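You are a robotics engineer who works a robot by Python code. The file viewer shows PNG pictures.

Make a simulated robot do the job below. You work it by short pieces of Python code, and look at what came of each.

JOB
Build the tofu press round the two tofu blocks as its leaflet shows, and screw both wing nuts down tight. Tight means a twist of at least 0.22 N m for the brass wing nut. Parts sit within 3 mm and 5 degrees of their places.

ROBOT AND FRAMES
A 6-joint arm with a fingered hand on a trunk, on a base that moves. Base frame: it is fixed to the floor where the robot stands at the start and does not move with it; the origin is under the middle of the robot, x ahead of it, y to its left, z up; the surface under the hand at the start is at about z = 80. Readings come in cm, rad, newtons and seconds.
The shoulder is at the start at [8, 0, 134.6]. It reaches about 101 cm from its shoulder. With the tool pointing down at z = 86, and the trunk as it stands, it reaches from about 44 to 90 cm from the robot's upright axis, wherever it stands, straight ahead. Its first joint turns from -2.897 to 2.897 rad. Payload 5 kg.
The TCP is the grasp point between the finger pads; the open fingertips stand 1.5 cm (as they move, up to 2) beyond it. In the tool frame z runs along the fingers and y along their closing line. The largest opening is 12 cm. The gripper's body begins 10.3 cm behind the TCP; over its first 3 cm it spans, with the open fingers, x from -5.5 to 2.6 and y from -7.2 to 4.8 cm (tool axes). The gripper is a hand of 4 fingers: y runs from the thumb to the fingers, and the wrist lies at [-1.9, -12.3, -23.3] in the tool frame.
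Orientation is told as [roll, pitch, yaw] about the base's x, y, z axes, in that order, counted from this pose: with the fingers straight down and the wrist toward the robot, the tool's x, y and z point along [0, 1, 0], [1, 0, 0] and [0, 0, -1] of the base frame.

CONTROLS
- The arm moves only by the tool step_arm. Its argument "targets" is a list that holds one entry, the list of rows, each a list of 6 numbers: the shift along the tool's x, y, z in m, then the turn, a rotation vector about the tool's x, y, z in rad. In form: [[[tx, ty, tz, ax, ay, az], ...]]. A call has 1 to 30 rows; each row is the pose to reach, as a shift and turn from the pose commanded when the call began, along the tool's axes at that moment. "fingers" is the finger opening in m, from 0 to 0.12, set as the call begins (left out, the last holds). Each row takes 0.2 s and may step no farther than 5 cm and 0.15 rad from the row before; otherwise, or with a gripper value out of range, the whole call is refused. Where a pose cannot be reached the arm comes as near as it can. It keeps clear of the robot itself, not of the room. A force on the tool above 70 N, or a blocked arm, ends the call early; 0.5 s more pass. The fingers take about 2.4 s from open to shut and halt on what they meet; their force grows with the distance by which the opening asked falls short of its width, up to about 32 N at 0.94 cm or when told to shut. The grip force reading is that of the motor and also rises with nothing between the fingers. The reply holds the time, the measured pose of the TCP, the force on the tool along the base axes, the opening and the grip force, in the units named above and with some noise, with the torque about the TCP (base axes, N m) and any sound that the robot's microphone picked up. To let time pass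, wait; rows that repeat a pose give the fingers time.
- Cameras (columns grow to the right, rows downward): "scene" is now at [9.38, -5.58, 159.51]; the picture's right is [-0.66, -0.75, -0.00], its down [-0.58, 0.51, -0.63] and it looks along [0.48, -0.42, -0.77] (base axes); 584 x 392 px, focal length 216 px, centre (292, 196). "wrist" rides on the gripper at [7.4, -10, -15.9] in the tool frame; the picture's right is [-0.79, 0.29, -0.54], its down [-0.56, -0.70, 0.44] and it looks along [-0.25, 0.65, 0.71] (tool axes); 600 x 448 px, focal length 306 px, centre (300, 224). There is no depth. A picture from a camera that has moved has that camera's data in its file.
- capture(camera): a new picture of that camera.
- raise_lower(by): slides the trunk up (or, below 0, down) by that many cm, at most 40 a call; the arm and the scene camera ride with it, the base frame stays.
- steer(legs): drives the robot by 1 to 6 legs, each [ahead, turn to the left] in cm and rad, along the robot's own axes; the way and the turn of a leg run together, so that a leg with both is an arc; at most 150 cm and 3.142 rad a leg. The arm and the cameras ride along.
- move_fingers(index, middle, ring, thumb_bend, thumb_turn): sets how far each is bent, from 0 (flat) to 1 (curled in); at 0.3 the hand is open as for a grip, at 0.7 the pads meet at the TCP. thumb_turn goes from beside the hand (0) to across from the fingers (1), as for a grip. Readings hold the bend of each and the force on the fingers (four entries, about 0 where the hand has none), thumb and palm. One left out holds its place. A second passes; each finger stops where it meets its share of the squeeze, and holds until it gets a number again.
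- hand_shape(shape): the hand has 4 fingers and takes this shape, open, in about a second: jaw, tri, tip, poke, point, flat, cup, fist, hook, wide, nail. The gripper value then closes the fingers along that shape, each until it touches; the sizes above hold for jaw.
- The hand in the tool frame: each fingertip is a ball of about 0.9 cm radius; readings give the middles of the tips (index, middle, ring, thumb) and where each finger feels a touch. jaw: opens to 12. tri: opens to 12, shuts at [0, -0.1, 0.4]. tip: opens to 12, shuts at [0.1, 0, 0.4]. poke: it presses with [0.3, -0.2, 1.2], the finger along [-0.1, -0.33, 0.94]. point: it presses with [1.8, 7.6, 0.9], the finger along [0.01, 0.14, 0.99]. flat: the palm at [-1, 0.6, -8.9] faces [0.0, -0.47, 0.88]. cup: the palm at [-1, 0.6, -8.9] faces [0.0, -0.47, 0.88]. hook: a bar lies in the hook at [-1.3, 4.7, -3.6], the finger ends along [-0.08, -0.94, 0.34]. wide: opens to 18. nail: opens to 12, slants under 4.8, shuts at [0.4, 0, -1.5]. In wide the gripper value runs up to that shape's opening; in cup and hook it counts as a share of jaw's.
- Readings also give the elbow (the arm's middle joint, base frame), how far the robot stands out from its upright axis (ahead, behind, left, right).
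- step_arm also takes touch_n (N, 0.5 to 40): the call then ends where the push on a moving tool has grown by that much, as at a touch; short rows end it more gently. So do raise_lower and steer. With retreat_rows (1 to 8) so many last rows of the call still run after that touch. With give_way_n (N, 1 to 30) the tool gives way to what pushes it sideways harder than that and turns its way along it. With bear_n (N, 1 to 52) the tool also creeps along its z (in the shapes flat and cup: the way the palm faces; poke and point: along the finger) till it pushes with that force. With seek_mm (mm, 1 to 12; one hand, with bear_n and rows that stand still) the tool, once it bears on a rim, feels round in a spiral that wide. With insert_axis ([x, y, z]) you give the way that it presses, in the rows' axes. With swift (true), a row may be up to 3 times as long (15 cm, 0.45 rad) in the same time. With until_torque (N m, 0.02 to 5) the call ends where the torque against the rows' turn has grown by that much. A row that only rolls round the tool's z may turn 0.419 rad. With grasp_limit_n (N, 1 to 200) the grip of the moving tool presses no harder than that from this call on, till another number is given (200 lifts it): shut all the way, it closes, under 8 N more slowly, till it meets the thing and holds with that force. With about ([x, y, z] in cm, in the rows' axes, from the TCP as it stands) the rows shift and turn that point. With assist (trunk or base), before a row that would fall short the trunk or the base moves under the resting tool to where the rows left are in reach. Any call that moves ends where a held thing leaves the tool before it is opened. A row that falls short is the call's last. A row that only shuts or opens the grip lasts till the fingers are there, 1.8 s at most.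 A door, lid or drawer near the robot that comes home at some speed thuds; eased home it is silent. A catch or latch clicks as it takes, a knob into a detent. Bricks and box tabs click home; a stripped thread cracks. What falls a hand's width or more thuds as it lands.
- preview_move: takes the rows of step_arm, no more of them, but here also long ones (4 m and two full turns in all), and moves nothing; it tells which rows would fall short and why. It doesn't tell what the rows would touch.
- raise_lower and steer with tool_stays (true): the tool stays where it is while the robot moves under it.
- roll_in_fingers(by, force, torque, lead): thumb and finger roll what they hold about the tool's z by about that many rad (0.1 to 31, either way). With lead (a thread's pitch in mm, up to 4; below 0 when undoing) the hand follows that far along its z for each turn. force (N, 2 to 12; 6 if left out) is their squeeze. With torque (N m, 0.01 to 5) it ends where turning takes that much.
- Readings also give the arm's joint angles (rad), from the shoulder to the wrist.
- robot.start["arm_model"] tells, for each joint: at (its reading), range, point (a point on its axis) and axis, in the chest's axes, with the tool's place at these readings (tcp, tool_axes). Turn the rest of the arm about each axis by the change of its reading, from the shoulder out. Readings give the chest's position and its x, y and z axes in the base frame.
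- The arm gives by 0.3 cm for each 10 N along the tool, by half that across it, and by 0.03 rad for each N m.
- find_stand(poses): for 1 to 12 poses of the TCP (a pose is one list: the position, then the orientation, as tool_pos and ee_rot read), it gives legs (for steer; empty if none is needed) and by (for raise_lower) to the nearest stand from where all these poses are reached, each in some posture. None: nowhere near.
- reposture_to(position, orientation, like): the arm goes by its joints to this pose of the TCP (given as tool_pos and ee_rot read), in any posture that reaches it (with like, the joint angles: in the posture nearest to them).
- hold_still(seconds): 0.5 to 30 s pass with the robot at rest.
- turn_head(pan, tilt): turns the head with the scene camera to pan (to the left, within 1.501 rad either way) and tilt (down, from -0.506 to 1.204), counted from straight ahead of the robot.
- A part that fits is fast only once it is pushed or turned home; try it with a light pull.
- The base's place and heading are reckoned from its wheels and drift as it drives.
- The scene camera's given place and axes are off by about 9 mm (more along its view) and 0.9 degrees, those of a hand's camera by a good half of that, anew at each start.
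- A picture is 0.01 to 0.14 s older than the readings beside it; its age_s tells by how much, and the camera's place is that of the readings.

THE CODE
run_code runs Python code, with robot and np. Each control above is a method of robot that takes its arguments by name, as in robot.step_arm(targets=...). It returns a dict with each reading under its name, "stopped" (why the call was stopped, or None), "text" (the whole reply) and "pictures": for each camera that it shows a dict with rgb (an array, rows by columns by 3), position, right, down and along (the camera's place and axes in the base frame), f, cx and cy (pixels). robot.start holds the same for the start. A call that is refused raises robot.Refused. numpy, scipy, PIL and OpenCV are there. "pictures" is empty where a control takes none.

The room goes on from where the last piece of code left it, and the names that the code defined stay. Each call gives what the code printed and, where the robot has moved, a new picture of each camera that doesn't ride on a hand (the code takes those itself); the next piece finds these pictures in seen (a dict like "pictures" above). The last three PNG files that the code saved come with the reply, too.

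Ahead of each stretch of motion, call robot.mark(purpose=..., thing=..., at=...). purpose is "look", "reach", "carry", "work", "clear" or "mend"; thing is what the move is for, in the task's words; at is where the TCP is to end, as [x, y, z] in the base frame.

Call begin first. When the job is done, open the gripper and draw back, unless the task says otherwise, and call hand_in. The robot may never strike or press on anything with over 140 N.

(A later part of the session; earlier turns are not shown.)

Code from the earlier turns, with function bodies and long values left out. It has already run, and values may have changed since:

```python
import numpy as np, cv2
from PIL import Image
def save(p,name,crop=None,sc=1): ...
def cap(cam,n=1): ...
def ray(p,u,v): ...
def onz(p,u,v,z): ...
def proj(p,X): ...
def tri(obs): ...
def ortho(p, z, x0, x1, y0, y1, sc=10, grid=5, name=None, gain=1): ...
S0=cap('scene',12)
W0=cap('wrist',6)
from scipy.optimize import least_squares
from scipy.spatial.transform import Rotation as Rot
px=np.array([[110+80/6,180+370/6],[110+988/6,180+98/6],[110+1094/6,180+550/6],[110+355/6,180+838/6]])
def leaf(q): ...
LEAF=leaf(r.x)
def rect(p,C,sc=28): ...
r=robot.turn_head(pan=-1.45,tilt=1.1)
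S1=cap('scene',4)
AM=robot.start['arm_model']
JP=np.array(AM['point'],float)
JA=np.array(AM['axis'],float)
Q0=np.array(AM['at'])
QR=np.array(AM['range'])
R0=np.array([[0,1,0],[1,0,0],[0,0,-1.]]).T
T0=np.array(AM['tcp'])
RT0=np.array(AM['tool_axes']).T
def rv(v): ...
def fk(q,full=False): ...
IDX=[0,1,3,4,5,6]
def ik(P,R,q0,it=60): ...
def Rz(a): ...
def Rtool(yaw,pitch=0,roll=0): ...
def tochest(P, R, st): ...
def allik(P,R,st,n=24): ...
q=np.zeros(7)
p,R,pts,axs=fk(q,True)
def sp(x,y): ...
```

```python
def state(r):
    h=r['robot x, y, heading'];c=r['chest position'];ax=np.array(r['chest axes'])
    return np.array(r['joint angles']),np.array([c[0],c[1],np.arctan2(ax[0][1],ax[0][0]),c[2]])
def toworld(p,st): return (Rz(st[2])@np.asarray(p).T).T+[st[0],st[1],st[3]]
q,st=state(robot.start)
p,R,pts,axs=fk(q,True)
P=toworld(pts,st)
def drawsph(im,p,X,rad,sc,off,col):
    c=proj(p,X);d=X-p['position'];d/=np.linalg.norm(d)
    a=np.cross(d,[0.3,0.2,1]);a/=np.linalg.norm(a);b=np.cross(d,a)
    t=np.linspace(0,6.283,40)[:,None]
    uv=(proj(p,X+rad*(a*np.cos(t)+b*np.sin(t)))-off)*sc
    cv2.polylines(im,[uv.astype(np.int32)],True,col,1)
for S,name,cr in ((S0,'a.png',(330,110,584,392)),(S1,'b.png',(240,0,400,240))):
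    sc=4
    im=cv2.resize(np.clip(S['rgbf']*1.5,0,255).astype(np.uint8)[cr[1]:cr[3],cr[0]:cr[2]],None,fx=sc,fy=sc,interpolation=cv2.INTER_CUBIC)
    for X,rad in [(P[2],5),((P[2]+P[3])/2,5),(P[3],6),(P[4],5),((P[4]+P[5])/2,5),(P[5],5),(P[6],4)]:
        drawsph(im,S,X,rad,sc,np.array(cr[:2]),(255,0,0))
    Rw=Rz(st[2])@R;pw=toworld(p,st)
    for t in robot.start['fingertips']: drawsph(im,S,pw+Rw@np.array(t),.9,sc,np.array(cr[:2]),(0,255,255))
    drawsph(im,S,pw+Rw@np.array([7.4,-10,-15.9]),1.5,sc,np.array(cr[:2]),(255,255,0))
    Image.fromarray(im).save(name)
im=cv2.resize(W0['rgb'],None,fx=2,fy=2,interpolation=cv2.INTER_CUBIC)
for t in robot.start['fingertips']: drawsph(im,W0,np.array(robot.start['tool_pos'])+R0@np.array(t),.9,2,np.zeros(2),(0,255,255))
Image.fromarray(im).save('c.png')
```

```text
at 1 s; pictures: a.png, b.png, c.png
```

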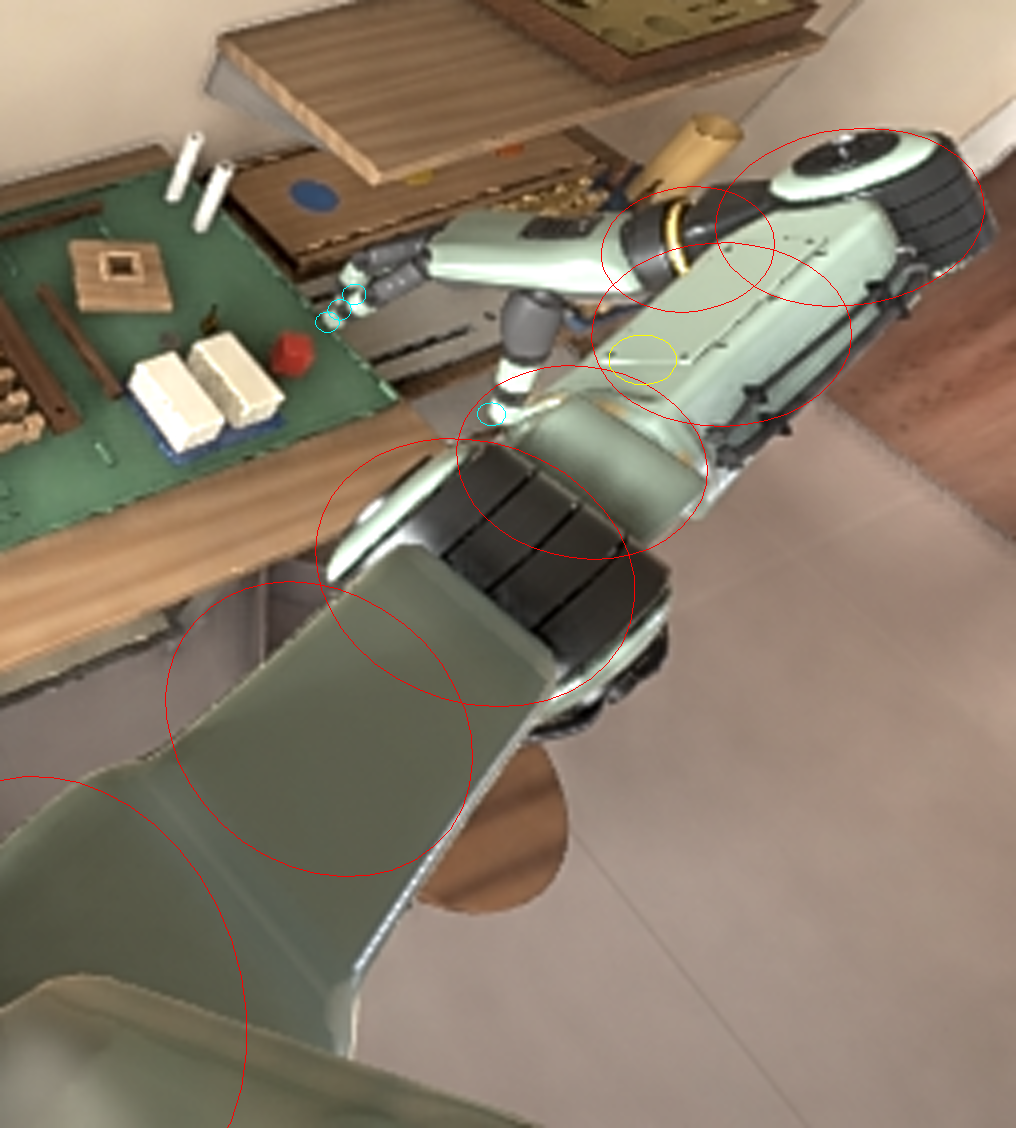

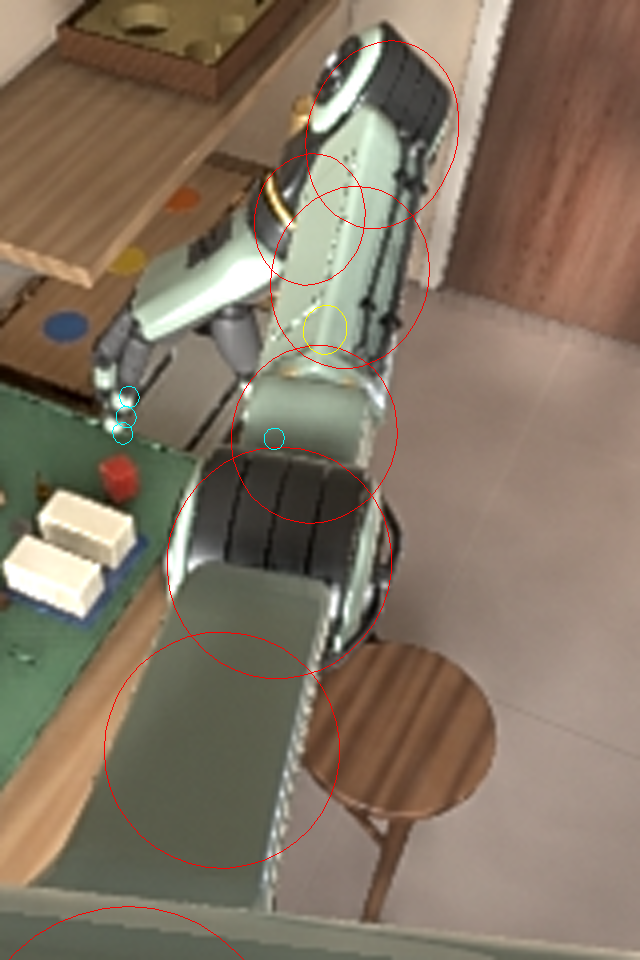

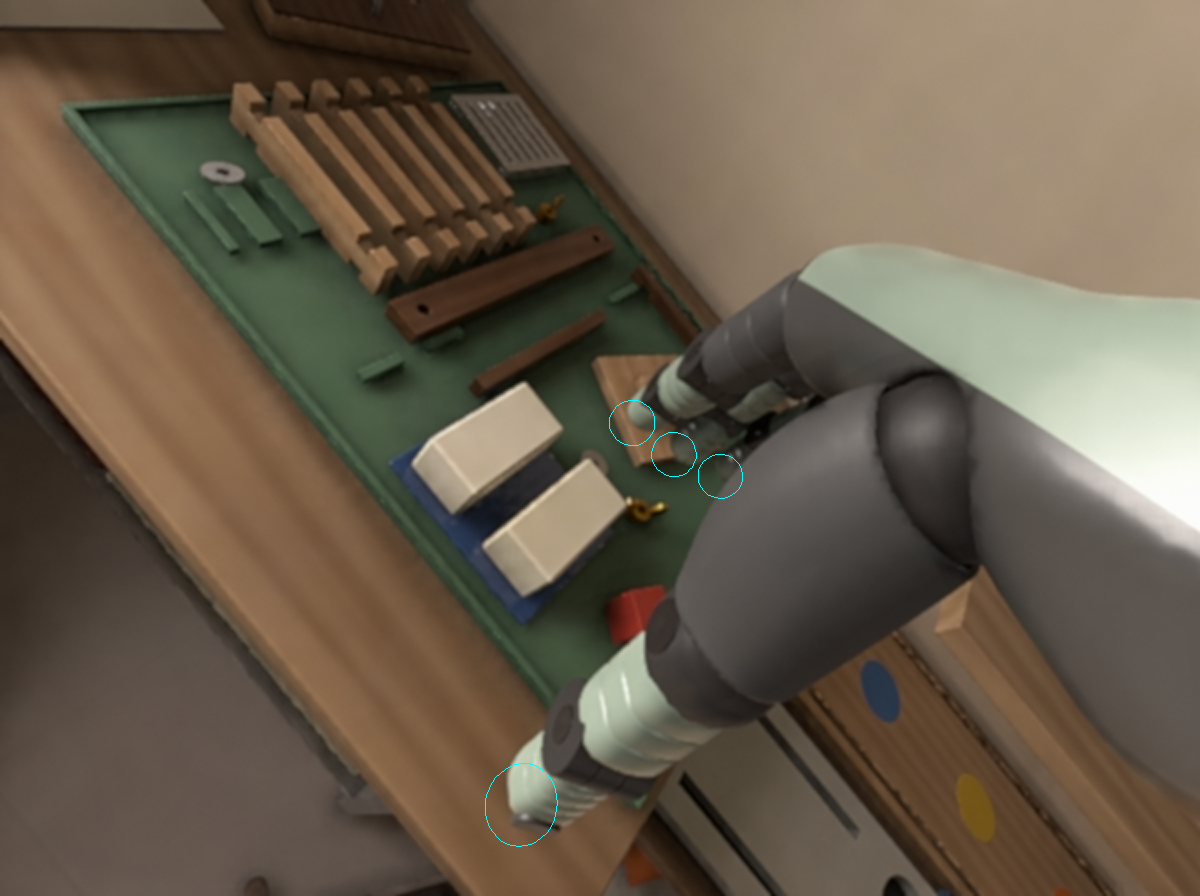

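```python
# analytic IK (spherical wrist)
pz,Rzero,ptz,axz=fk(np.zeros(7),True)
WT=Rzero.T@(ptz[5]-pz)
L1=np.hypot(3.86,40.71);a1=np.arctan2(3.86,40.71);L2=np.hypot(3.87,33.99);a2=np.arctan2(3.87,33.99)
def wrap(a): return (a+np.pi)%(2*np.pi)-np.pi
def aik(P,R,st):
    Pc,Rc=tochest(P,R,st);W=Pc+Rc@WT-np.array([8,0.03,0]);D=np.linalg.norm(W)
    c=(D*D-L1*L1-L2*L2)/(2*L1*L2)
    if abs(c)>1: return []
    be=np.arccos(c);q4=be+a1+a2;out=[]
    if q4>QR[3,1]: return []
    g=np.arctan2(L2*np.sin(be),L1+L2*np.cos(be))
    for sgn in (1,-1):
        q1=-np.arctan2(sgn*W[1],sgn*W[0]);q2=np.arctan2(sgn*np.hypot(W[0],W[1]),-W[2])-g-a1
        if abs(q1)>2.862 or not QR[1,0]<q2<QR[1,1]: continue
        M=(Rz(-q1)@rv([0,-(q2+q4),0])).T@Rc@Rzero.T
        e=Rot.from_matrix(M).as_euler('ZYZ')
        for e in (e,np.array([e[0]+np.pi,-e[1],e[2]+np.pi])):
            q=np.array([q1,q2,0,q4,wrap(-e[0]),-e[1],wrap(-e[2])])
            if np.all(q>=QR[:,0])and np.all(q<=QR[:,1]): out.append(q)
    return out
print(aik(robot.start['tool_pos'],R0,st))
DY=-0.341;U=np.array([np.cos(DY),np.sin(DY),0]);V=np.array([-np.sin(DY),np.cos(DY),0]);Z=np.array([0,0,1.])
def onu(p,u,v,U0):
    d=ray(p,u,v);o=p['position'];X=o+d*(U0-o@U)/(d@U);return X@U,X@V,X[2]
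for n,(x,y) in [('top bracket tip',(1037,49)),('top bracket up',(1037,38)),('shelf1 back',(963,298)),('shelf2 back',(1020,145))]: print(n,np.round(onu(S0,x/2.5,y/2.5,89.6),1))
for u0 in (58,62,66,70): print(u0,np.round(onu(S0,600/2.5,100/2.5,u0),1),np.round(onu(S0,1205/2.5,10/2.5,u0),1),np.round(onu(S0,1058/2.5,388/2.5,u0),1),np.round(onu(S0,1158/2.5,230/2.5,u0),1))
def drect(X,C):
    e1=C[1]-C[0];e2=C[3]-C[0];d=X-C[0]
    a=np.clip(d@e1/(e1@e1),0,1);b=np.clip(d@e2/(e2@e2),0,1)
    return np.linalg.norm(d-a[:,None]*e1-b[:,None]*e2,axis=1)
HS=np.array([[-1.5,-7.5,-17.3,4.3],[-1.5,-3.5,-13,4.5],[-1.5,0,-9.5,4.3],[-1.5,3.5,-6,3.3],[0,-4,-7,2.2],[7.4,-10,-15.9,3],[3.5,-9,-16.5,2.5]])
def body(q,st):
    p,R,pts,axs=fk(q,True);t=np.linspace(0,1,6)[:,None]
    X=np.r_[pts[1]+t*(pts[3]-pts[1]),[pts[3]],pts[4]+t*(pts[5]-pts[4]),[pts[5]],p+HS[:,:3]@R.T]
    rad=np.r_[[7]*6,7.8,[5.3]*6,6.3,HS[:,3]]
    return toworld(X,st),rad
def clear(q,st):
    X,rad=body(q,st)
    return (drect(X,LEAF)-rad).min(),(89.6-X@U-rad).min()
BY=-0.52;Bv=np.array([np.cos(BY),np.sin(BY),0]);Av=np.array([-np.sin(BY),np.cos(BY),0]);BC=np.array([70.5,-26.8,82])
def Rg(yaw,ty=0,tx=0): return Rz(yaw)@R0@rv([0,ty,0])@rv([tx,0,0])
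def best(P,R,xyh):
    b=(-99,None,None)
    for z in np.arange(120,156.1,2):
        s=[*xyh,z]
        for q in aik(P,R,s):
            if q[3]<.45: continue
            c=min(clear(q,s))
            if c>b[0]: b=(round(c,1),z,q)
    return b
for xyh in [(0,0,-.5),(-3,-18,-.5),(5,-20,-.5),(12,-22,-.5),(10,-30,-.5)]:
    print('stand',xyh)
    for n,P,R in [('front log ty0',BC-5.7*Bv+2*Z,Rg(BY)),('front log ty.35',BC-5.7*Bv+2*Z,Rg(BY,.35)),('front log ty.6',BC-5.7*Bv+2*Z,Rg(BY,.6)),('front log thumb back',BC-5.7*Bv+2*Z,Rg(BY+np.pi,-.35)),('back log',BC+5.7*Bv+2*Z,Rg(BY)),('back log .35',BC+5.7*Bv+2*Z,Rg(BY,.35)),('left log',BC+5.7*Av+3*Z,Rg(BY+np.pi/2)),('grid',BC+1.5*Z,Rg(BY+np.pi/2))]:
        print('  ',n,best(P,R,xyh), (P+R@WT))
```

```text
[array([ 1.68,  1.17,  0.  ,  0.62,  0.66, -1.81, -1.52]), array([ 1.68,  1.17,  0.  ,  0.62, -2.48,  1.81,  1.62])]
top bracket tip [ 89.6 -82.8 138.5]
top bracket up [ 89.6 -82.  139.9]
shelf1 back [ 89.6 -86.2  96.5]
shelf2 back [ 89.6 -86.4 125.3]
58 [ 58.  -10.5 147. ] [ 58.  -69.9 148.5] [ 58.  -81.9  98. ] [ 58.  -82.9 125.1]
62 [ 62.  -11.2 145.9] [ 62.  -75.6 147.5] [ 62.  -88.6  92.8] [ 62.  -89.8 122.2]
66 [ 66.  -11.9 144.9] [ 66.  -81.4 146.6] [ 66.  -95.4  87.6] [ 66.  -96.6 119.3]
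70 [ 70.  -12.6 143.8] [ 70.  -87.1 145.7] [  70.  -102.1   82.4] [  70.  -103.4  116.4]
stand (0, 0, -0.5)
   front log ty0 (np.float64(-3.9), np.float64(136.0), array([-0.18,  0.32,  0.  ,  1.63, -0.12, -1.31,  0.19])) [ 53.92 -19.54 107.3 ]
   front log ty.35 (np.float64(-4.0), np.float64(132.0), array([-0.02,  0.31,  0.  ,  1.7 ,  0.26, -1.33,  0.18])) [ 50.01 -26.37 105.22]
   front log ty.6 (np.float64(-3.8), np.float64(136.0), array([ 0.09,  0.27,  0.  ,  1.54,  0.56, -1.16,  0.09])) [ 47.56 -30.66 102.14]
   front log thumb back (-99, None, None) [ 73.15 -35.43 106.55]
   back log (np.float64(0.2), np.float64(150.0), array([-0.14,  0.72,  0.  ,  0.52, -0.17, -0.61,  0.27])) [ 63.82 -25.2  107.3 ]
   back log .35 (np.float64(-2.7), np.float64(120.0), array([-0.01,  0.69,  0.  ,  1.43,  0.26, -1.44,  0.2 ])) [ 59.91 -32.03 105.22]
   left log (np.float64(-1.5), np.float64(124.0), array([-0.05,  0.93,  0.  ,  0.92, -2.49,  1.75,  1.8 ])) [ 68.9  -33.48 108.3 ]
   grid (np.float64(-1.7), np.float64(124.0), array([ 0.03,  0.91,  0.  ,  0.91, -2.48,  1.78,  1.72])) [ 66.07 -38.43 106.8 ]
stand (-3, -18, -0.5)
   front log ty0 (np.float64(-3.9), np.float64(156.0), array([-0.55,  0.36,  0.  ,  0.97,  2.68,  0.82, -2.35])) [ 53.92 -19.54 107.3 ]
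   front log ty.35 (np.float64(-4.0), np.float64(134.0), array([-0.4 ,  0.24,  0.  ,  1.74,  0.  , -1.25,  0.54])) [ 50.01 -26.37 105.22]
   front log ty.6 (np.float64(-3.2), np.float64(156.0), array([ 2.84, -1.13,  0.  ,  0.97, -0.38, -0.7 , -2.21])) [ 47.56 -30.66 102.14]
   front log thumb back (-99, None, None) [ 73.15 -35.43 106.55]
   back log (np.float64(-0.1), np.float64(150.0), array([-0.44,  0.67,  0.  ,  0.62,  2.73,  0.74, -2.45])) [ 63.82 -25.2  107.3 ]
   back log .35 (np.float64(-1.9), np.float64(152.0), array([-0.32,  0.6 ,  0.  ,  0.61,  0.12, -0.5 ,  0.37])) [ 59.91 -32.03 105.22]
   left log (np.float64(-0.1), np.float64(142.0), array([-0.32,  0.85,  0.  ,  0.55, -2.5 ,  1.23,  1.74])) [ 68.9  -33.48 108.3 ]
   grid (np.float64(0.8), np.float64(144.0), array([-0.24,  0.81,  0.  ,  0.52,  0.67, -1.22, -1.51])) [ 66.07 -38.43 106.8 ]
stand (5, -20, -0.5)
   front log ty0 (np.float64(-3.9), np.float64(142.0), array([-0.6 ,  0.11,  0.  ,  1.73,  2.77,  1.31, -2.52])) [ 53.92 -19.54 107.3 ]
   front log ty.35 (np.float64(-4.0), np.float64(136.0), array([-0.43,  0.03,  0.  ,  1.94, -0.02, -1.25,  0.57])) [ 50.01 -26.37 105.22]
   front log ty.6 (np.float64(-3.1), np.float64(120.0), array([-0.31,  0.15,  0.  ,  2.23,  0.23, -1.55,  0.63])) [ 47.56 -30.66 102.14]
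   front log thumb back (np.float64(2.5), np.float64(146.0), array([-0.31,  0.73,  0.  ,  0.6 , -2.65,  1.86,  0.23])) [ 73.15 -35.43 106.55]
   back log (np.float64(-0.0), np.float64(156.0), array([-0.47,  0.42,  0.  ,  0.87, -0.43, -0.75,  0.73])) [ 63.82 -25.2  107.3 ]
   back log .35 (np.float64(-2.5), np.float64(128.0), array([-0.33,  0.35,  0.  ,  1.77,  0.05, -1.39,  0.48])) [ 59.91 -32.03 105.22]
   left log (np.float64(3.7), np.float64(154.0), array([-0.33,  0.62,  0.  ,  0.61, -2.45,  1.09,  1.64])) [ 68.9  -33.48 108.3 ]
   grid (np.float64(5.2), np.float64(156.0), array([-0.24,  0.64,  0.  ,  0.46, -2.4 ,  1.05,  1.46])) [ 66.07 -38.43 106.8 ]
stand (12, -22, -0.5)
   front log ty0 (np.float64(-3.9), np.float64(144.0), array([-0.68, -0.06,  0.  ,  1.86,  2.73,  1.31, -2.44])) [ 53.92 -19.54 107.3 ]
   front log ty.35 (np.float64(-3.4), np.float64(120.0), array([-0.48,  0.1 ,  0.  ,  2.42, -0.05, -1.8 ,  0.59])) [ 50.01 -26.37 105.22]
   front log ty.6 (np.float64(-1.5), np.float64(156.0), array([ 2.81, -1.15,  0.  ,  1.45, -0.24, -1.15, -2.39])) [ 47.56 -30.66 102.14]
   front log thumb back (np.float64(2.5), np.float64(156.0), array([ 2.82, -1.09,  0.  ,  0.56,  0.53,  1.15, -0.15])) [ 73.15 -35.43 106.55]
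   back log (np.float64(-2.0), np.float64(156.0), array([-0.51,  0.2 ,  0.  ,  1.2 ,  2.73,  0.87, -2.42])) [ 63.82 -25.2  107.3 ]
   back log .35 (np.float64(-2.0), np.float64(130.0), array([-0.35,  0.16,  0.  ,  1.97,  0.04, -1.41,  0.5 ])) [ 59.91 -32.03 105.22]
   left log (np.float64(0.9), np.float64(156.0), array([-0.35,  0.36,  0.  ,  0.99,  0.65, -1.18, -1.41])) [ 68.9  -33.48 108.3 ]
   grid (np.float64(0.7), np.float64(156.0), array([-0.24,  0.32,  0.  ,  1.01,  0.67, -1.23, -1.51])) [ 66.07 -38.43 106.8 ]
stand (10, -30, -0.5)
   front log ty0 (np.float64(-3.4), np.float64(124.0), array([-0.87,  0.24,  0.  ,  2.14,  2.63,  1.89, -2.54])) [ 53.92 -19.54 107.3 ]
   front log ty.35 (np.float64(-2.2), np.float64(120.0), array([-0.72,  0.16,  0.  ,  2.34, -0.21, -1.79,  0.74])) [ 50.01 -26.37 105.22]
   front log ty.6 (np.float64(-1.5), np.float64(124.0), array([-0.6 , -0.04,  0.  ,  2.31,  0.02, -1.42,  0.83])) [ 47.56 -30.66 102.14]
   front log thumb back (np.float64(2.5), np.float64(154.0), array([-0.47,  0.59,  0.  ,  0.62, -2.59,  1.68,  0.3 ])) [ 73.15 -35.43 106.55]
   back log (np.float64(-1.3), np.float64(132.0), array([-0.68,  0.31,  0.  ,  1.77,  2.74,  1.55, -2.54])) [ 63.82 -25.2  107.3 ]
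   back log .35 (np.float64(1.3), np.float64(128.0), array([-0.54,  0.22,  0.  ,  1.95, -0.09, -1.46,  0.66])) [ 59.91 -32.03 105.22]
   left log (np.float64(2.6), np.float64(156.0), array([-0.51,  0.41,  0.  ,  0.92, -2.5 ,  1.06,  1.85])) [ 68.9  -33.48 108.3 ]
   grid (np.float64(3.4), np.float64(156.0), array([-0.41,  0.34,  0.  ,  0.98, -2.49,  1.12,  1.76])) [ 66.07 -38.43 106.8 ]
at 1 s; pictures: none, as the robot has not moved
```

```python
from scipy.spatial.transform import Slerp
from scipy.interpolate import PchipInterpolator
CAMP=np.array([7.4,-10,-15.9])
Rs=Rtool(0.0,0.001,0.001)
CAMR=Rs.T@np.array([W0['right'],W0['down'],W0['along']]).T; CAMP0=Rs.T@(W0['position']-np.array(robot.start['tool_pos']));print(CAMP0,CAMR)
def camat(P,R):
    M=R@CAMR;return dict(position=P+R@CAMP0,right=M[:,0],down=M[:,1],along=M[:,2],f=305.8,cx=300.,cy=224.)
mask=np.zeros((448,600),np.uint8);cv2.fillPoly(mask,[np.array([(250,395),(280,340),(322,298),(335,250),(310,205),(400,132),(425,118),(600,142),(600,405),(490,295),(385,355),(280,420)])],1)
dist=cv2.distanceTransform(np.pad(1-mask,1),cv2.DIST_L2,3)[1:-1,1:-1]
def vis(c,X):
    uv=proj(c,X);i=np.clip(uv.astype(int),0,[599,447]);out=np.abs(uv-np.clip(uv,0,[599,447])).sum(1)
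    return dist[i[:,1],i[:,0]]-out-1000*(((X-c['position'])@c['along'])<1),uv
def near(sols,q):
    return min(sols,key=lambda s:np.abs(s-q).sum()) if sols else None
g=np.array([[a,b] for a in np.linspace(.02,.98,6) for b in np.linspace(.1,.98,5)])
LX=LEAF[0]+g[:,:1]*(LEAF[1]-LEAF[0])+g[:,1:]*(LEAF[3]-LEAF[0])
rng=np.random.default_rng(1)
def score(x,zt):
    P=x[:3];R=Rtool(x[5],x[4],x[3]);c=camat(P,R);v,uv=vis(c,LX)
    uv2=proj(c,LX+V*.5);uv3=proj(c,LX+(LEAF[0]-LEAF[3])/61)
    res=np.minimum(np.linalg.norm(uv2-uv,axis=1),np.linalg.norm(uv3-uv,axis=1))*2
    s=[0.16,.1,0,zt];qq=near(aik(P,R,s),Q0)
    if qq is None: return -99,None
    cl=clear(qq,s)[0];X,rad=body(qq,s)
    return res.min()+.5*res.mean()+np.minimum(v-3,0).sum()*.1+min(cl-7,0)+min((X[:,2]-rad).min()-90,0)-3*max(0,qq[3]-2.2)-3*max(0,abs(qq[5])-1.85)-3*max(0,.5-abs(qq[5]))-3*max(0,-.2-qq[1])-.7*np.abs(x[3:]).sum()+min(0,drect(P[None],LEAF)[0]-13),(qq,res.min(),res.mean(),v.min(),cl)
for zt in (134.6,150):
    x=np.array([28,-20,112,0,-.4,0.]);b=score(x,zt)
    for k in range(5000):
        y=x+rng.normal(size=6)*np.array([3,3,3,.12,.12,.12])*rng.choice([.15,.4,1,2]);s_=score(y,zt)
        if s_[0]>b[0]: x,b=y,s_
    print(zt,x,b,camat(x[:3],Rtool(x[5],x[4],x[3]))['position'])
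```

```text
[  7.37 -10.16 -15.79] [[-0.79 -0.56 -0.25]
 [ 0.29 -0.7   0.65]
 [-0.54  0.44  0.71]]
134.6 [ 27.92 -13.43  95.36  -0.14  -0.55   0.09] (np.float64(6.858340286067543), (array([ 1.78, -0.55,  0.  ,  2.56,  1.3 , -1.88, -1.33]), np.float64(7.097137519120649), np.float64(8.583988644917751), np.float64(0.0), np.float64(13.194276547869247))) [ 10.83  -5.43 102.47]
150 [ 27.55 -20.44 106.7    0.01  -0.26   0.04] (np.float64(9.21312234802874), (array([ 1.5 , -0.25,  0.  ,  2.44,  0.99, -1.93, -1.04]), np.float64(7.0008896757793435), np.float64(7.70044571679431), np.float64(0.0), np.float64(14.787465825332028))) [ 13.38 -13.87 119.46]
at 1 s; pictures: none, as the robot has not moved
```

```python
class G: pass
G.last=robot.start;G.P=None;G.R=None;G.log=[]
def meas(r=None):
    r=r or G.last;return np.array(r['tool_pos'],float),Rot.from_euler('xyz',r['ee_rot']).as_matrix()@R0
def sync(r=None):
    if r is not None: G.last=r
    G.P,G.R=meas()
def brief(r):
    print('t',r['t'],'pos',r['tool_pos'],'rot',r['ee_rot'],'F',r['contact_force'],'M',r['moment'],'w',r['gripper_width'],'ff',r['finger_force'],r['finger forces'],'stop',r['stopped'],'q',r['joint angles'],'z',r['chest position'][2])
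    known=set(robot.start.keys())
    for l in r['text'].split('\n'):
        if l.split(':')[0] not in known: print('  >>',l)
def ang(Ra,Rb): return np.linalg.norm(Rot.from_matrix(Ra.T@Rb).as_rotvec())
def plan(wps,v=4.0,w=.12,rnd=1.2,start=None,ease=True):
    wps=[start or (G.P,G.R)]+[(np.array(p,float),R) for p,R in wps]
    ds=.02;Ps=[];Qs=[]
    for (p0,r0),(p1,r1) in zip(wps[:-1],wps[1:]):
        L=max(np.linalg.norm(p1-p0)/v,ang(r0,r1)/w,1e-3);t=np.linspace(0,1,max(2,int(L/ds)+1))[:-1]
        Ps.append(p0+t[:,None]*(p1-p0));Qs.append(Slerp([0,1],Rot.from_matrix([r0,r1]))(t).as_quat())
    Ps=np.vstack(Ps+[wps[-1][0][None]]);Qs=np.vstack(Qs+[Rot.from_matrix(wps[-1][1]).as_quat()[None]])
    for i in range(1,len(Qs)):
        if Qs[i]@Qs[i-1]<0: Qs[i]*=-1
    D=np.c_[Ps,Qs];k=max(1,int(rnd*2/ds))
    D=np.r_[np.repeat(D[:1],k,0),D,np.repeat(D[-1:],k,0)]
    c=np.cumsum(np.r_[np.zeros((1,7)),D],0);D=(c[k+1:]-c[:-k-1])/(k+1)
    n=max(1,int(np.ceil((len(D)-1)*ds)));idx=np.round(np.linspace(0,len(D)-1,n+1)).astype(int)[1:]
    return [(D[i,:3],Rot.from_quat(D[i,3:]).as_matrix()) for i in idx]
def check(poses,verbose=True,st=None,q=None):
    q_,st_=state(G.last);st=st_ if st is None else st;q=q_ if q is None else q
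    mc=[99,99];mdq=0;ok=True;qs=[]
    for i,(P,R) in enumerate(poses):
        qq=near(aik(P,R,st),q)
        if qq is None: print('no IK at row',i,P);ok=False;continue
        mdq=max(mdq,np.abs(qq-q).max());q=qq;mc=np.minimum(mc,clear(q,st));qs.append(q)
    if verbose: print('rows',len(poses),'max dq %.2f'%mdq,'clear leaflet/wall',np.round(mc,1),'qend',q)
    return ok and mdq<.7 and min(mc)>0
def torows(poses):
    return [list(map(float,np.r_[G.R.T@(P-G.P)/100,Rot.from_matrix(G.R.T@R).as_rotvec()])) for P,R in poses]
def run(poses,quiet=False,**kw):
    while poses:
        ch,poses=poses[:30],poses[30:]
        r=robot.step_arm(targets=[torows(ch)],**kw);G.last=r;kw.pop('fingers',None)
        G.P,G.R=ch[-1];G.log.append(r['text'])
        P,R=meas()
        if r['stopped'] or 'bear_n' in kw or 'give_way_n' in kw or np.linalg.norm(P-G.P)>.6: sync()
        if r['stopped']: break
    if not quiet: brief(r)
    return r
def go(wps,v=4.0,w=.12,rnd=1.2,force=False,**kw):
    poses=plan(wps,v,w,rnd)
    if not check(poses) and not force: raise Exception('check failed')
    return run(poses,**kw)
PIC={}
def shot(name,cam='wrist',n=3):
    p=cap(cam,n);p['tool']=meas();p['state']=state(G.last);p['tips']=np.array(G.last['fingertips']);PIC[name]=p;return p
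W0['tool']=meas(robot.start);W0['tips']=np.array(robot.start['fingertips']);PIC['W0']=W0
robot.mark(purpose='look',thing='leaflet and press base',at=[36,-50,112])
r=robot.turn_head(pan=-0.7,tilt=0.95)
r=robot.raise_lower(by=17);sync(r);brief(r)
S2=shot('S2','scene');W1=shot('W1')
go([([36,-52,112],Rtool(0.1,-0.05))])
W2=shot('W2');S3=shot('S3','scene')
save(W1,'a.png',None,2);save(W2,'b.png',None,2);save(np.clip(S3['rgbf']*1.5,0,255).astype(np.uint8),'c.png',None,2.4)
```

```text
t 5.7 pos [12.23, -70.38, 119.54] rot [0.001, 0.001, 0.0] F [0.4, 0.3, -0.4] M [-0.02, 0.01, -0.01] w 11.96 ff 0.1 [0.0, 0.0, 0.0, 0.0, 0.0, 0.1] stop None q [1.682, 1.154, 0.0, 0.649, 0.665, -1.824, -1.517] z 151.69
rows 11 max dq 0.15 clear leaflet/wall [23.4 31.5] qend [ 1.31  0.6   0.    1.52  0.73 -1.89 -1.09]
t 8.3 pos [35.89, -51.97, 111.96] rot [0.0, -0.048, 0.096] F [-0.3, 0.0, 0.1] M [0.0, 0.02, 0.01] w 11.97 ff 0.0 [0.0, 0.0, 0.0, 0.0, 0.0, 0.0] stop None q [1.309, 0.599, 0.0, 1.524, 0.726, -1.887, -1.087] z 151.69
  >> joints allow a turn about the tool's z of: [2.443, -0.175]
at 8 s; pictures: scene, a.png, b.png, c.png
```

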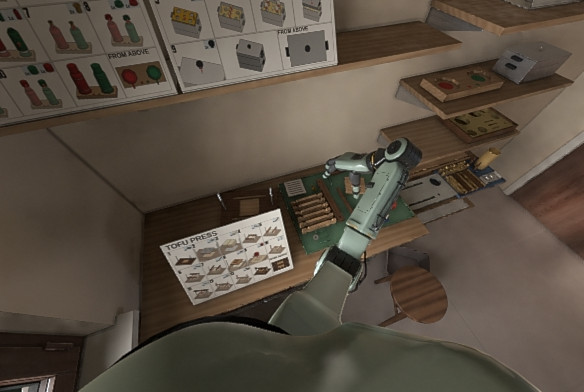

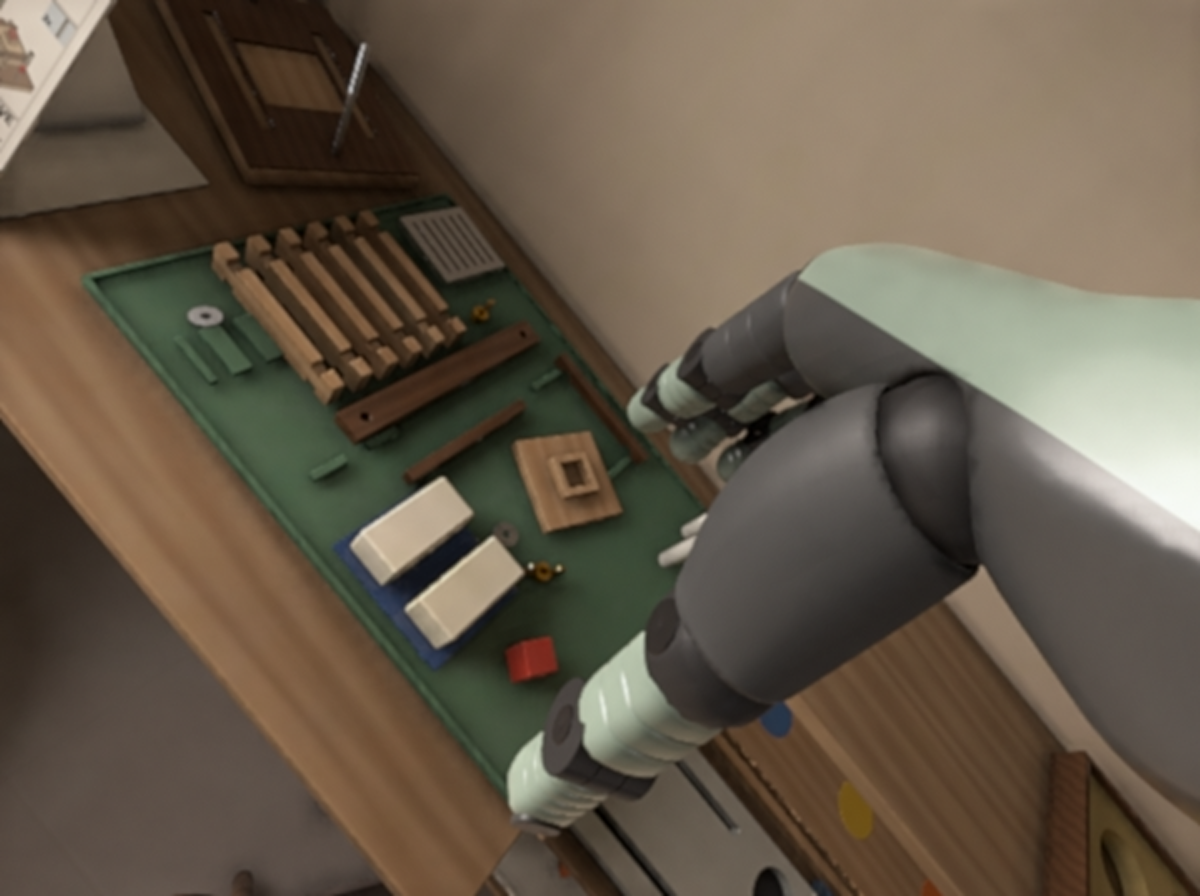

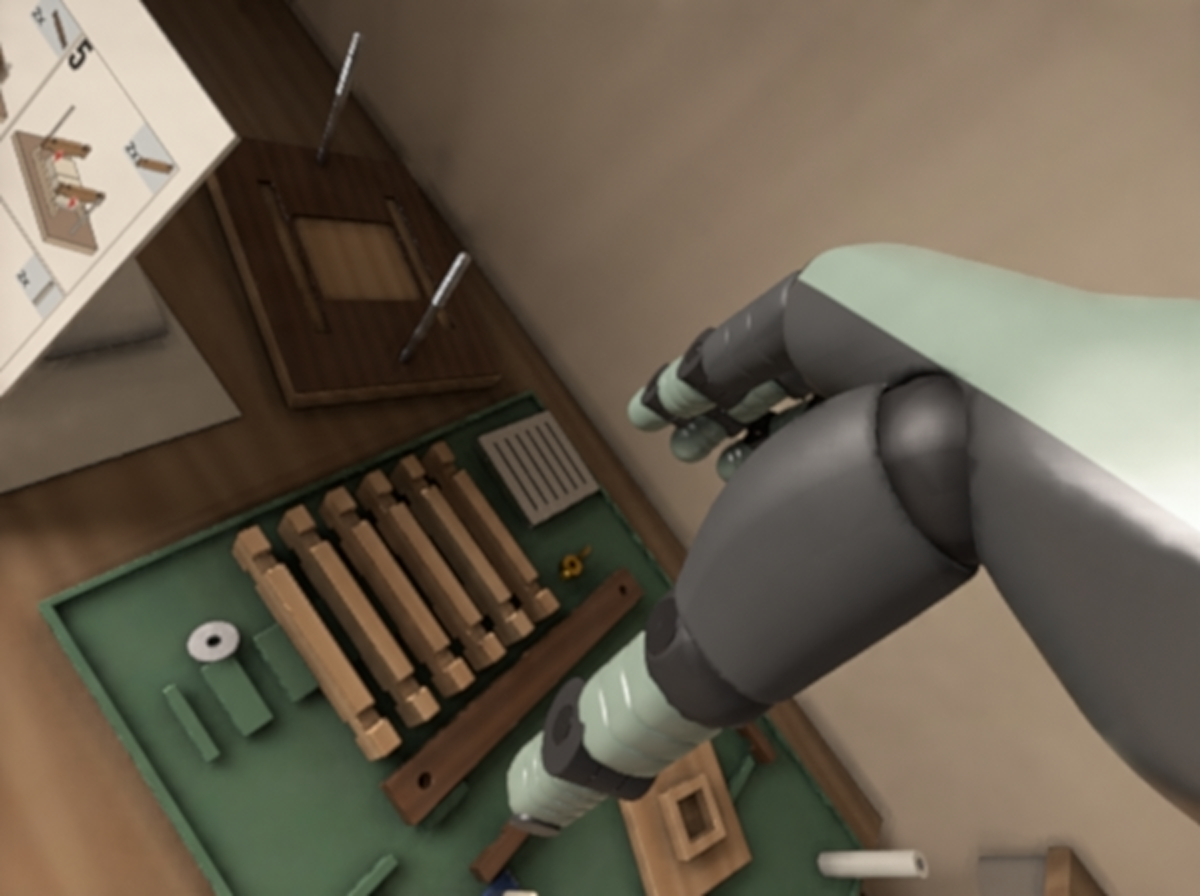

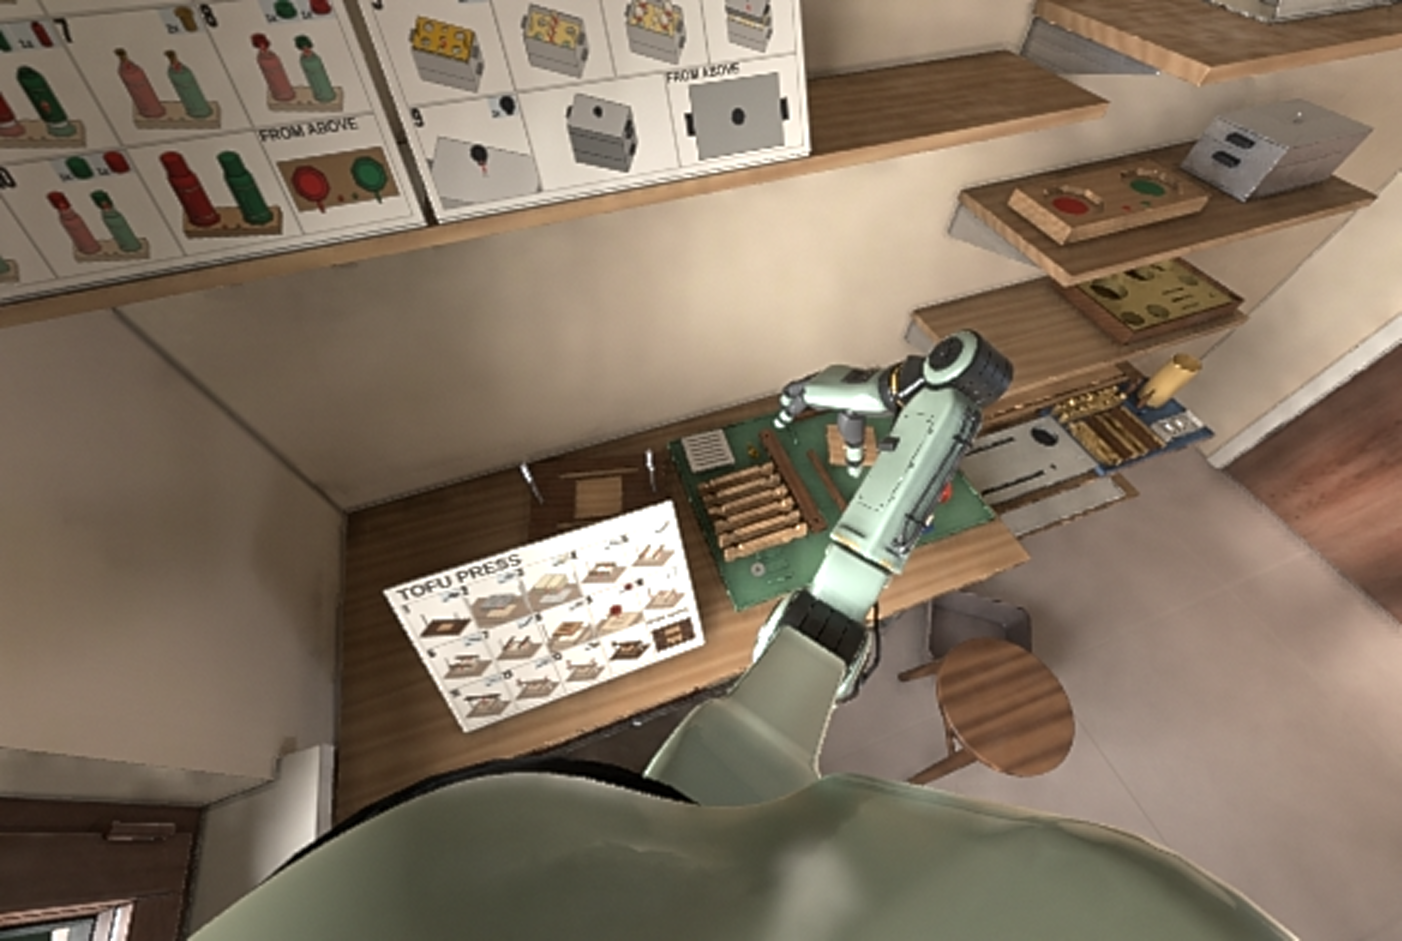

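```python
robot.mark(purpose='look',thing='leaflet',at=[27.5,-20.4,107])
go([([27.5,-20.4,107],Rtool(0.04,-0.26))])
W3=shot('W3',n=10);S4=shot('S4','scene')
save(W3,'a.png',None,2)
Image.fromarray(rect(W3,LEAF,34)).save('b.png')
save(np.clip(S4['rgbf']*1.5,0,255).astype(np.uint8),'c.png',None,2.4)
```

```text
rows 11 max dq 0.13 clear leaflet/wall [11.7 31.9] qend [ 1.5  -0.29  0.    2.42  0.97 -1.88 -1.1 ]
t 10.8 pos [27.65, -20.6, 107.01] rot [-0.002, -0.255, 0.04] F [-0.2, -0.2, 0.4] M [-0.02, -0.01, -0.04] w 11.97 ff 0.0 [0.0, 0.0, 0.0, 0.0, 0.1, 0.0] stop None q [1.491, -0.279, 0.0, 2.417, 0.967, -1.881, -1.089] z 151.69
  >> joints allow a turn about the tool's z of: [0.524, -0.175]
at 11 s; pictures: scene, a.png, b.png, c.png
```

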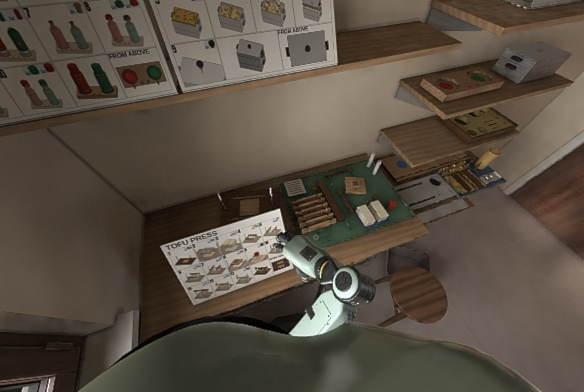

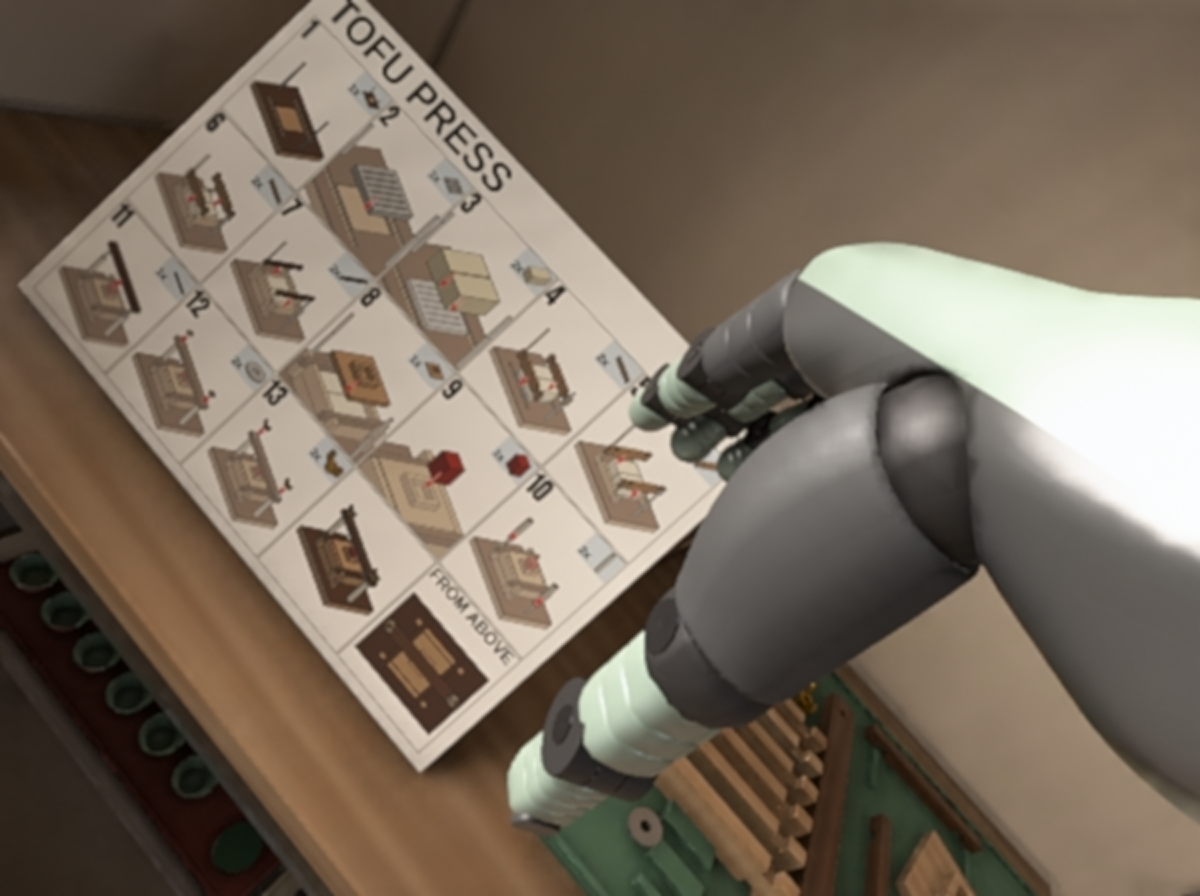

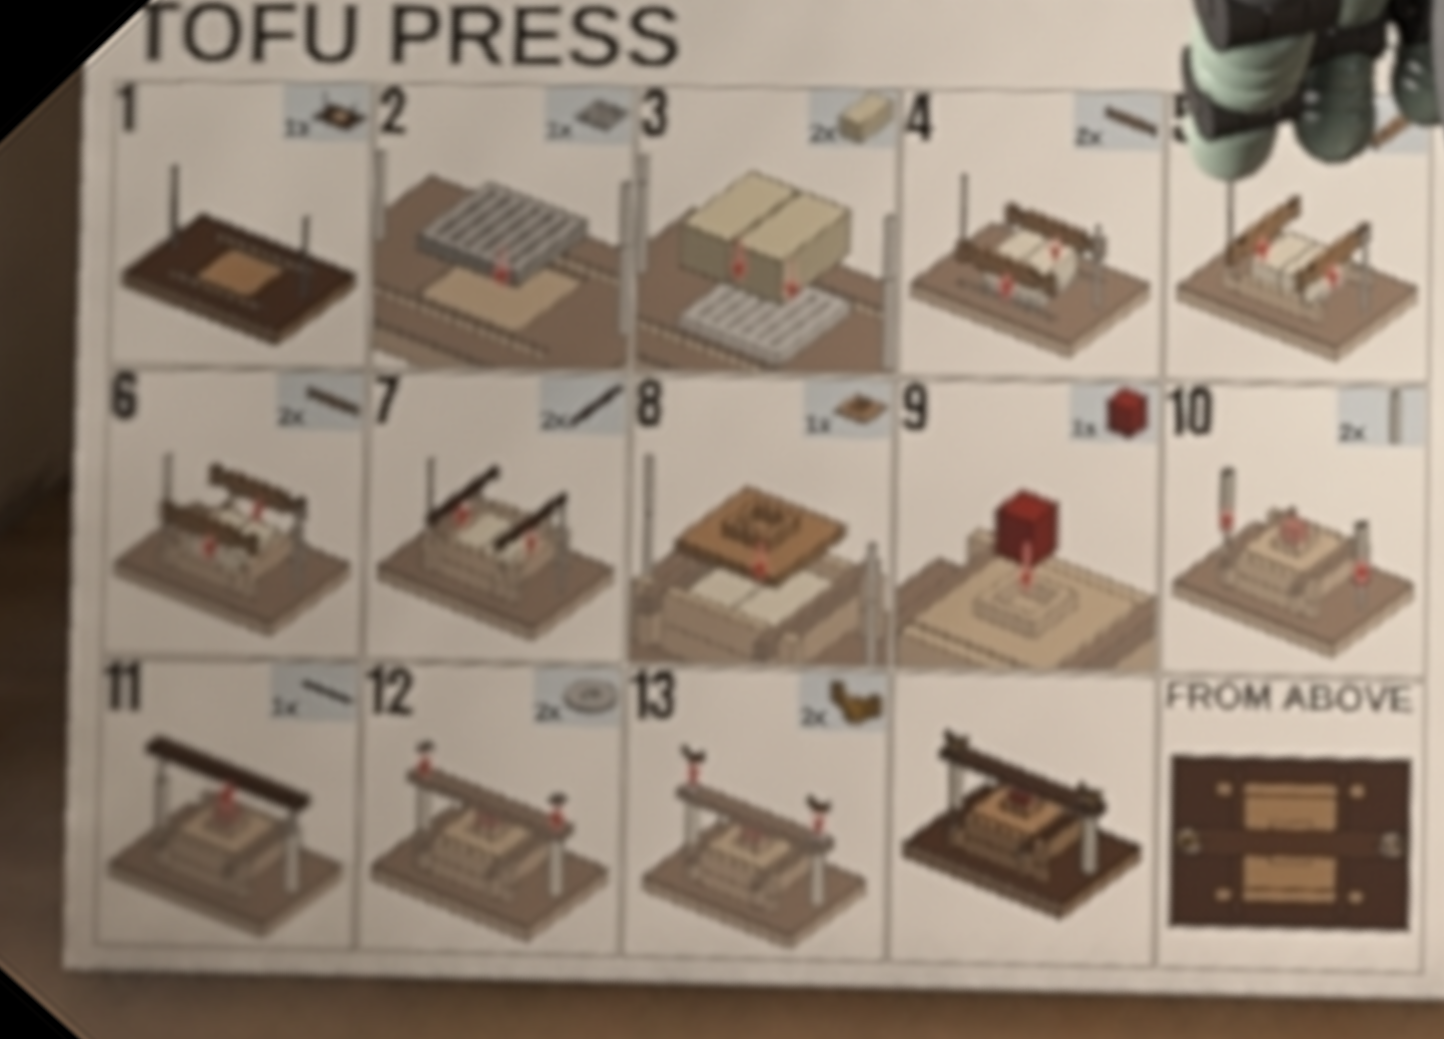

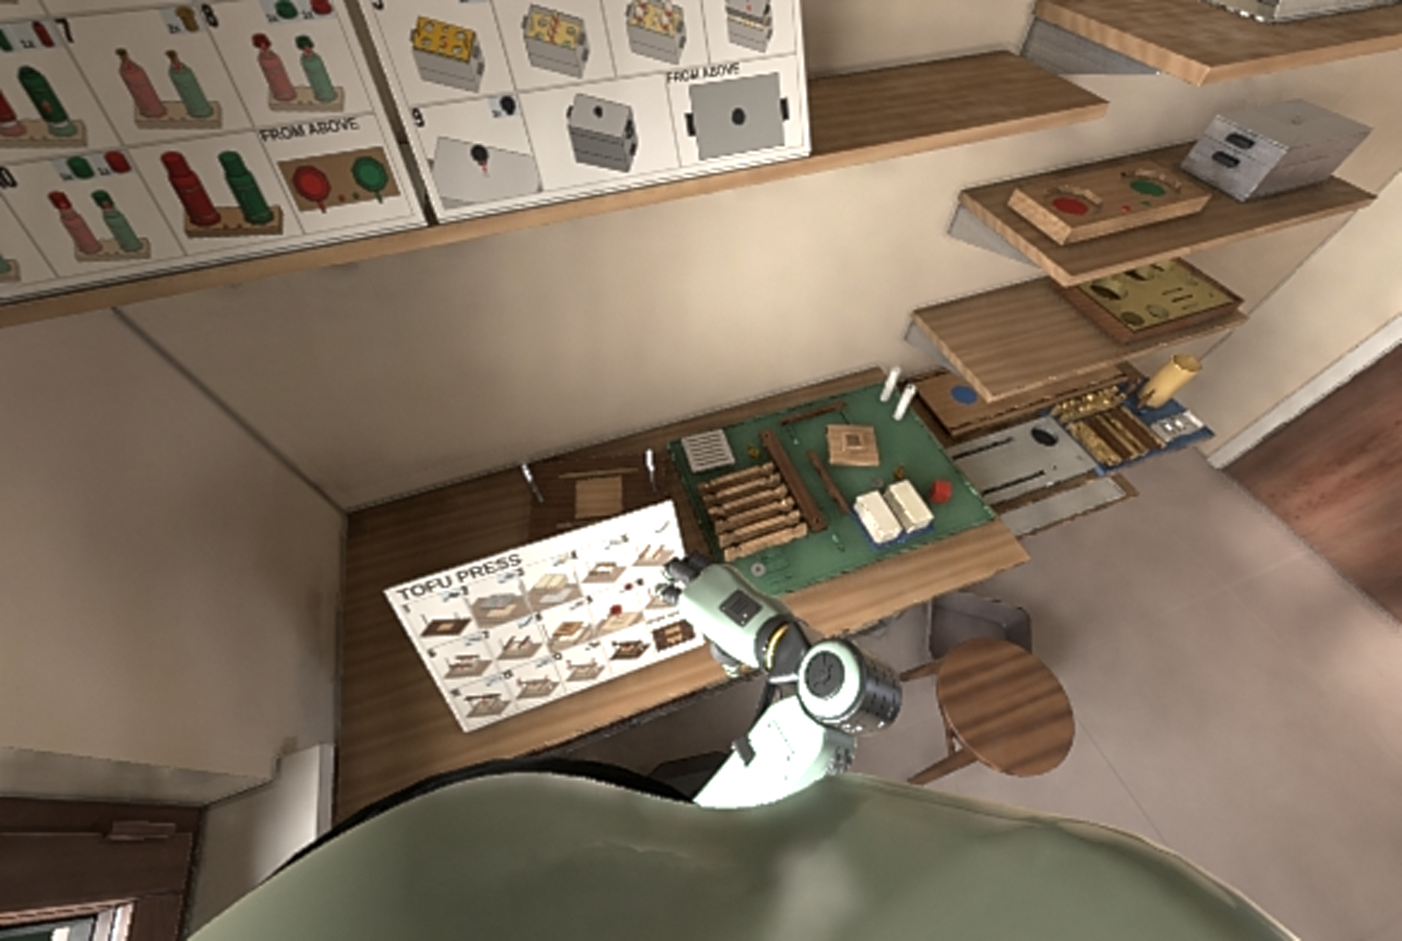

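```python
def sharp(im,s=1.1,a=1.2):
    f=im.astype(np.float32);return np.clip(f+a*(f-cv2.GaussianBlur(f,(0,0),s)),0,255).astype(np.uint8)
W3b=cap('wrist',20);Wt=dict(W3b);Wt['rgb']=sharp(W3b['rgbf'],1.0,2.0)
big=rect(Wt,LEAF,70)
k=70/34
def cr(x0,y0,x1,y1): return big[int(y0*k):int(y1*k),int(x0*k):int(x1*k)]
Image.fromarray(cr(365,85,1160,375)).save('a.png')
Image.fromarray(cr(365,375,1160,665)).save('b.png')
Image.fromarray(cr(625,665,1430,975)).save('c.png')
```

```text
at 11 s; pictures: a.png, b.png, c.png
```

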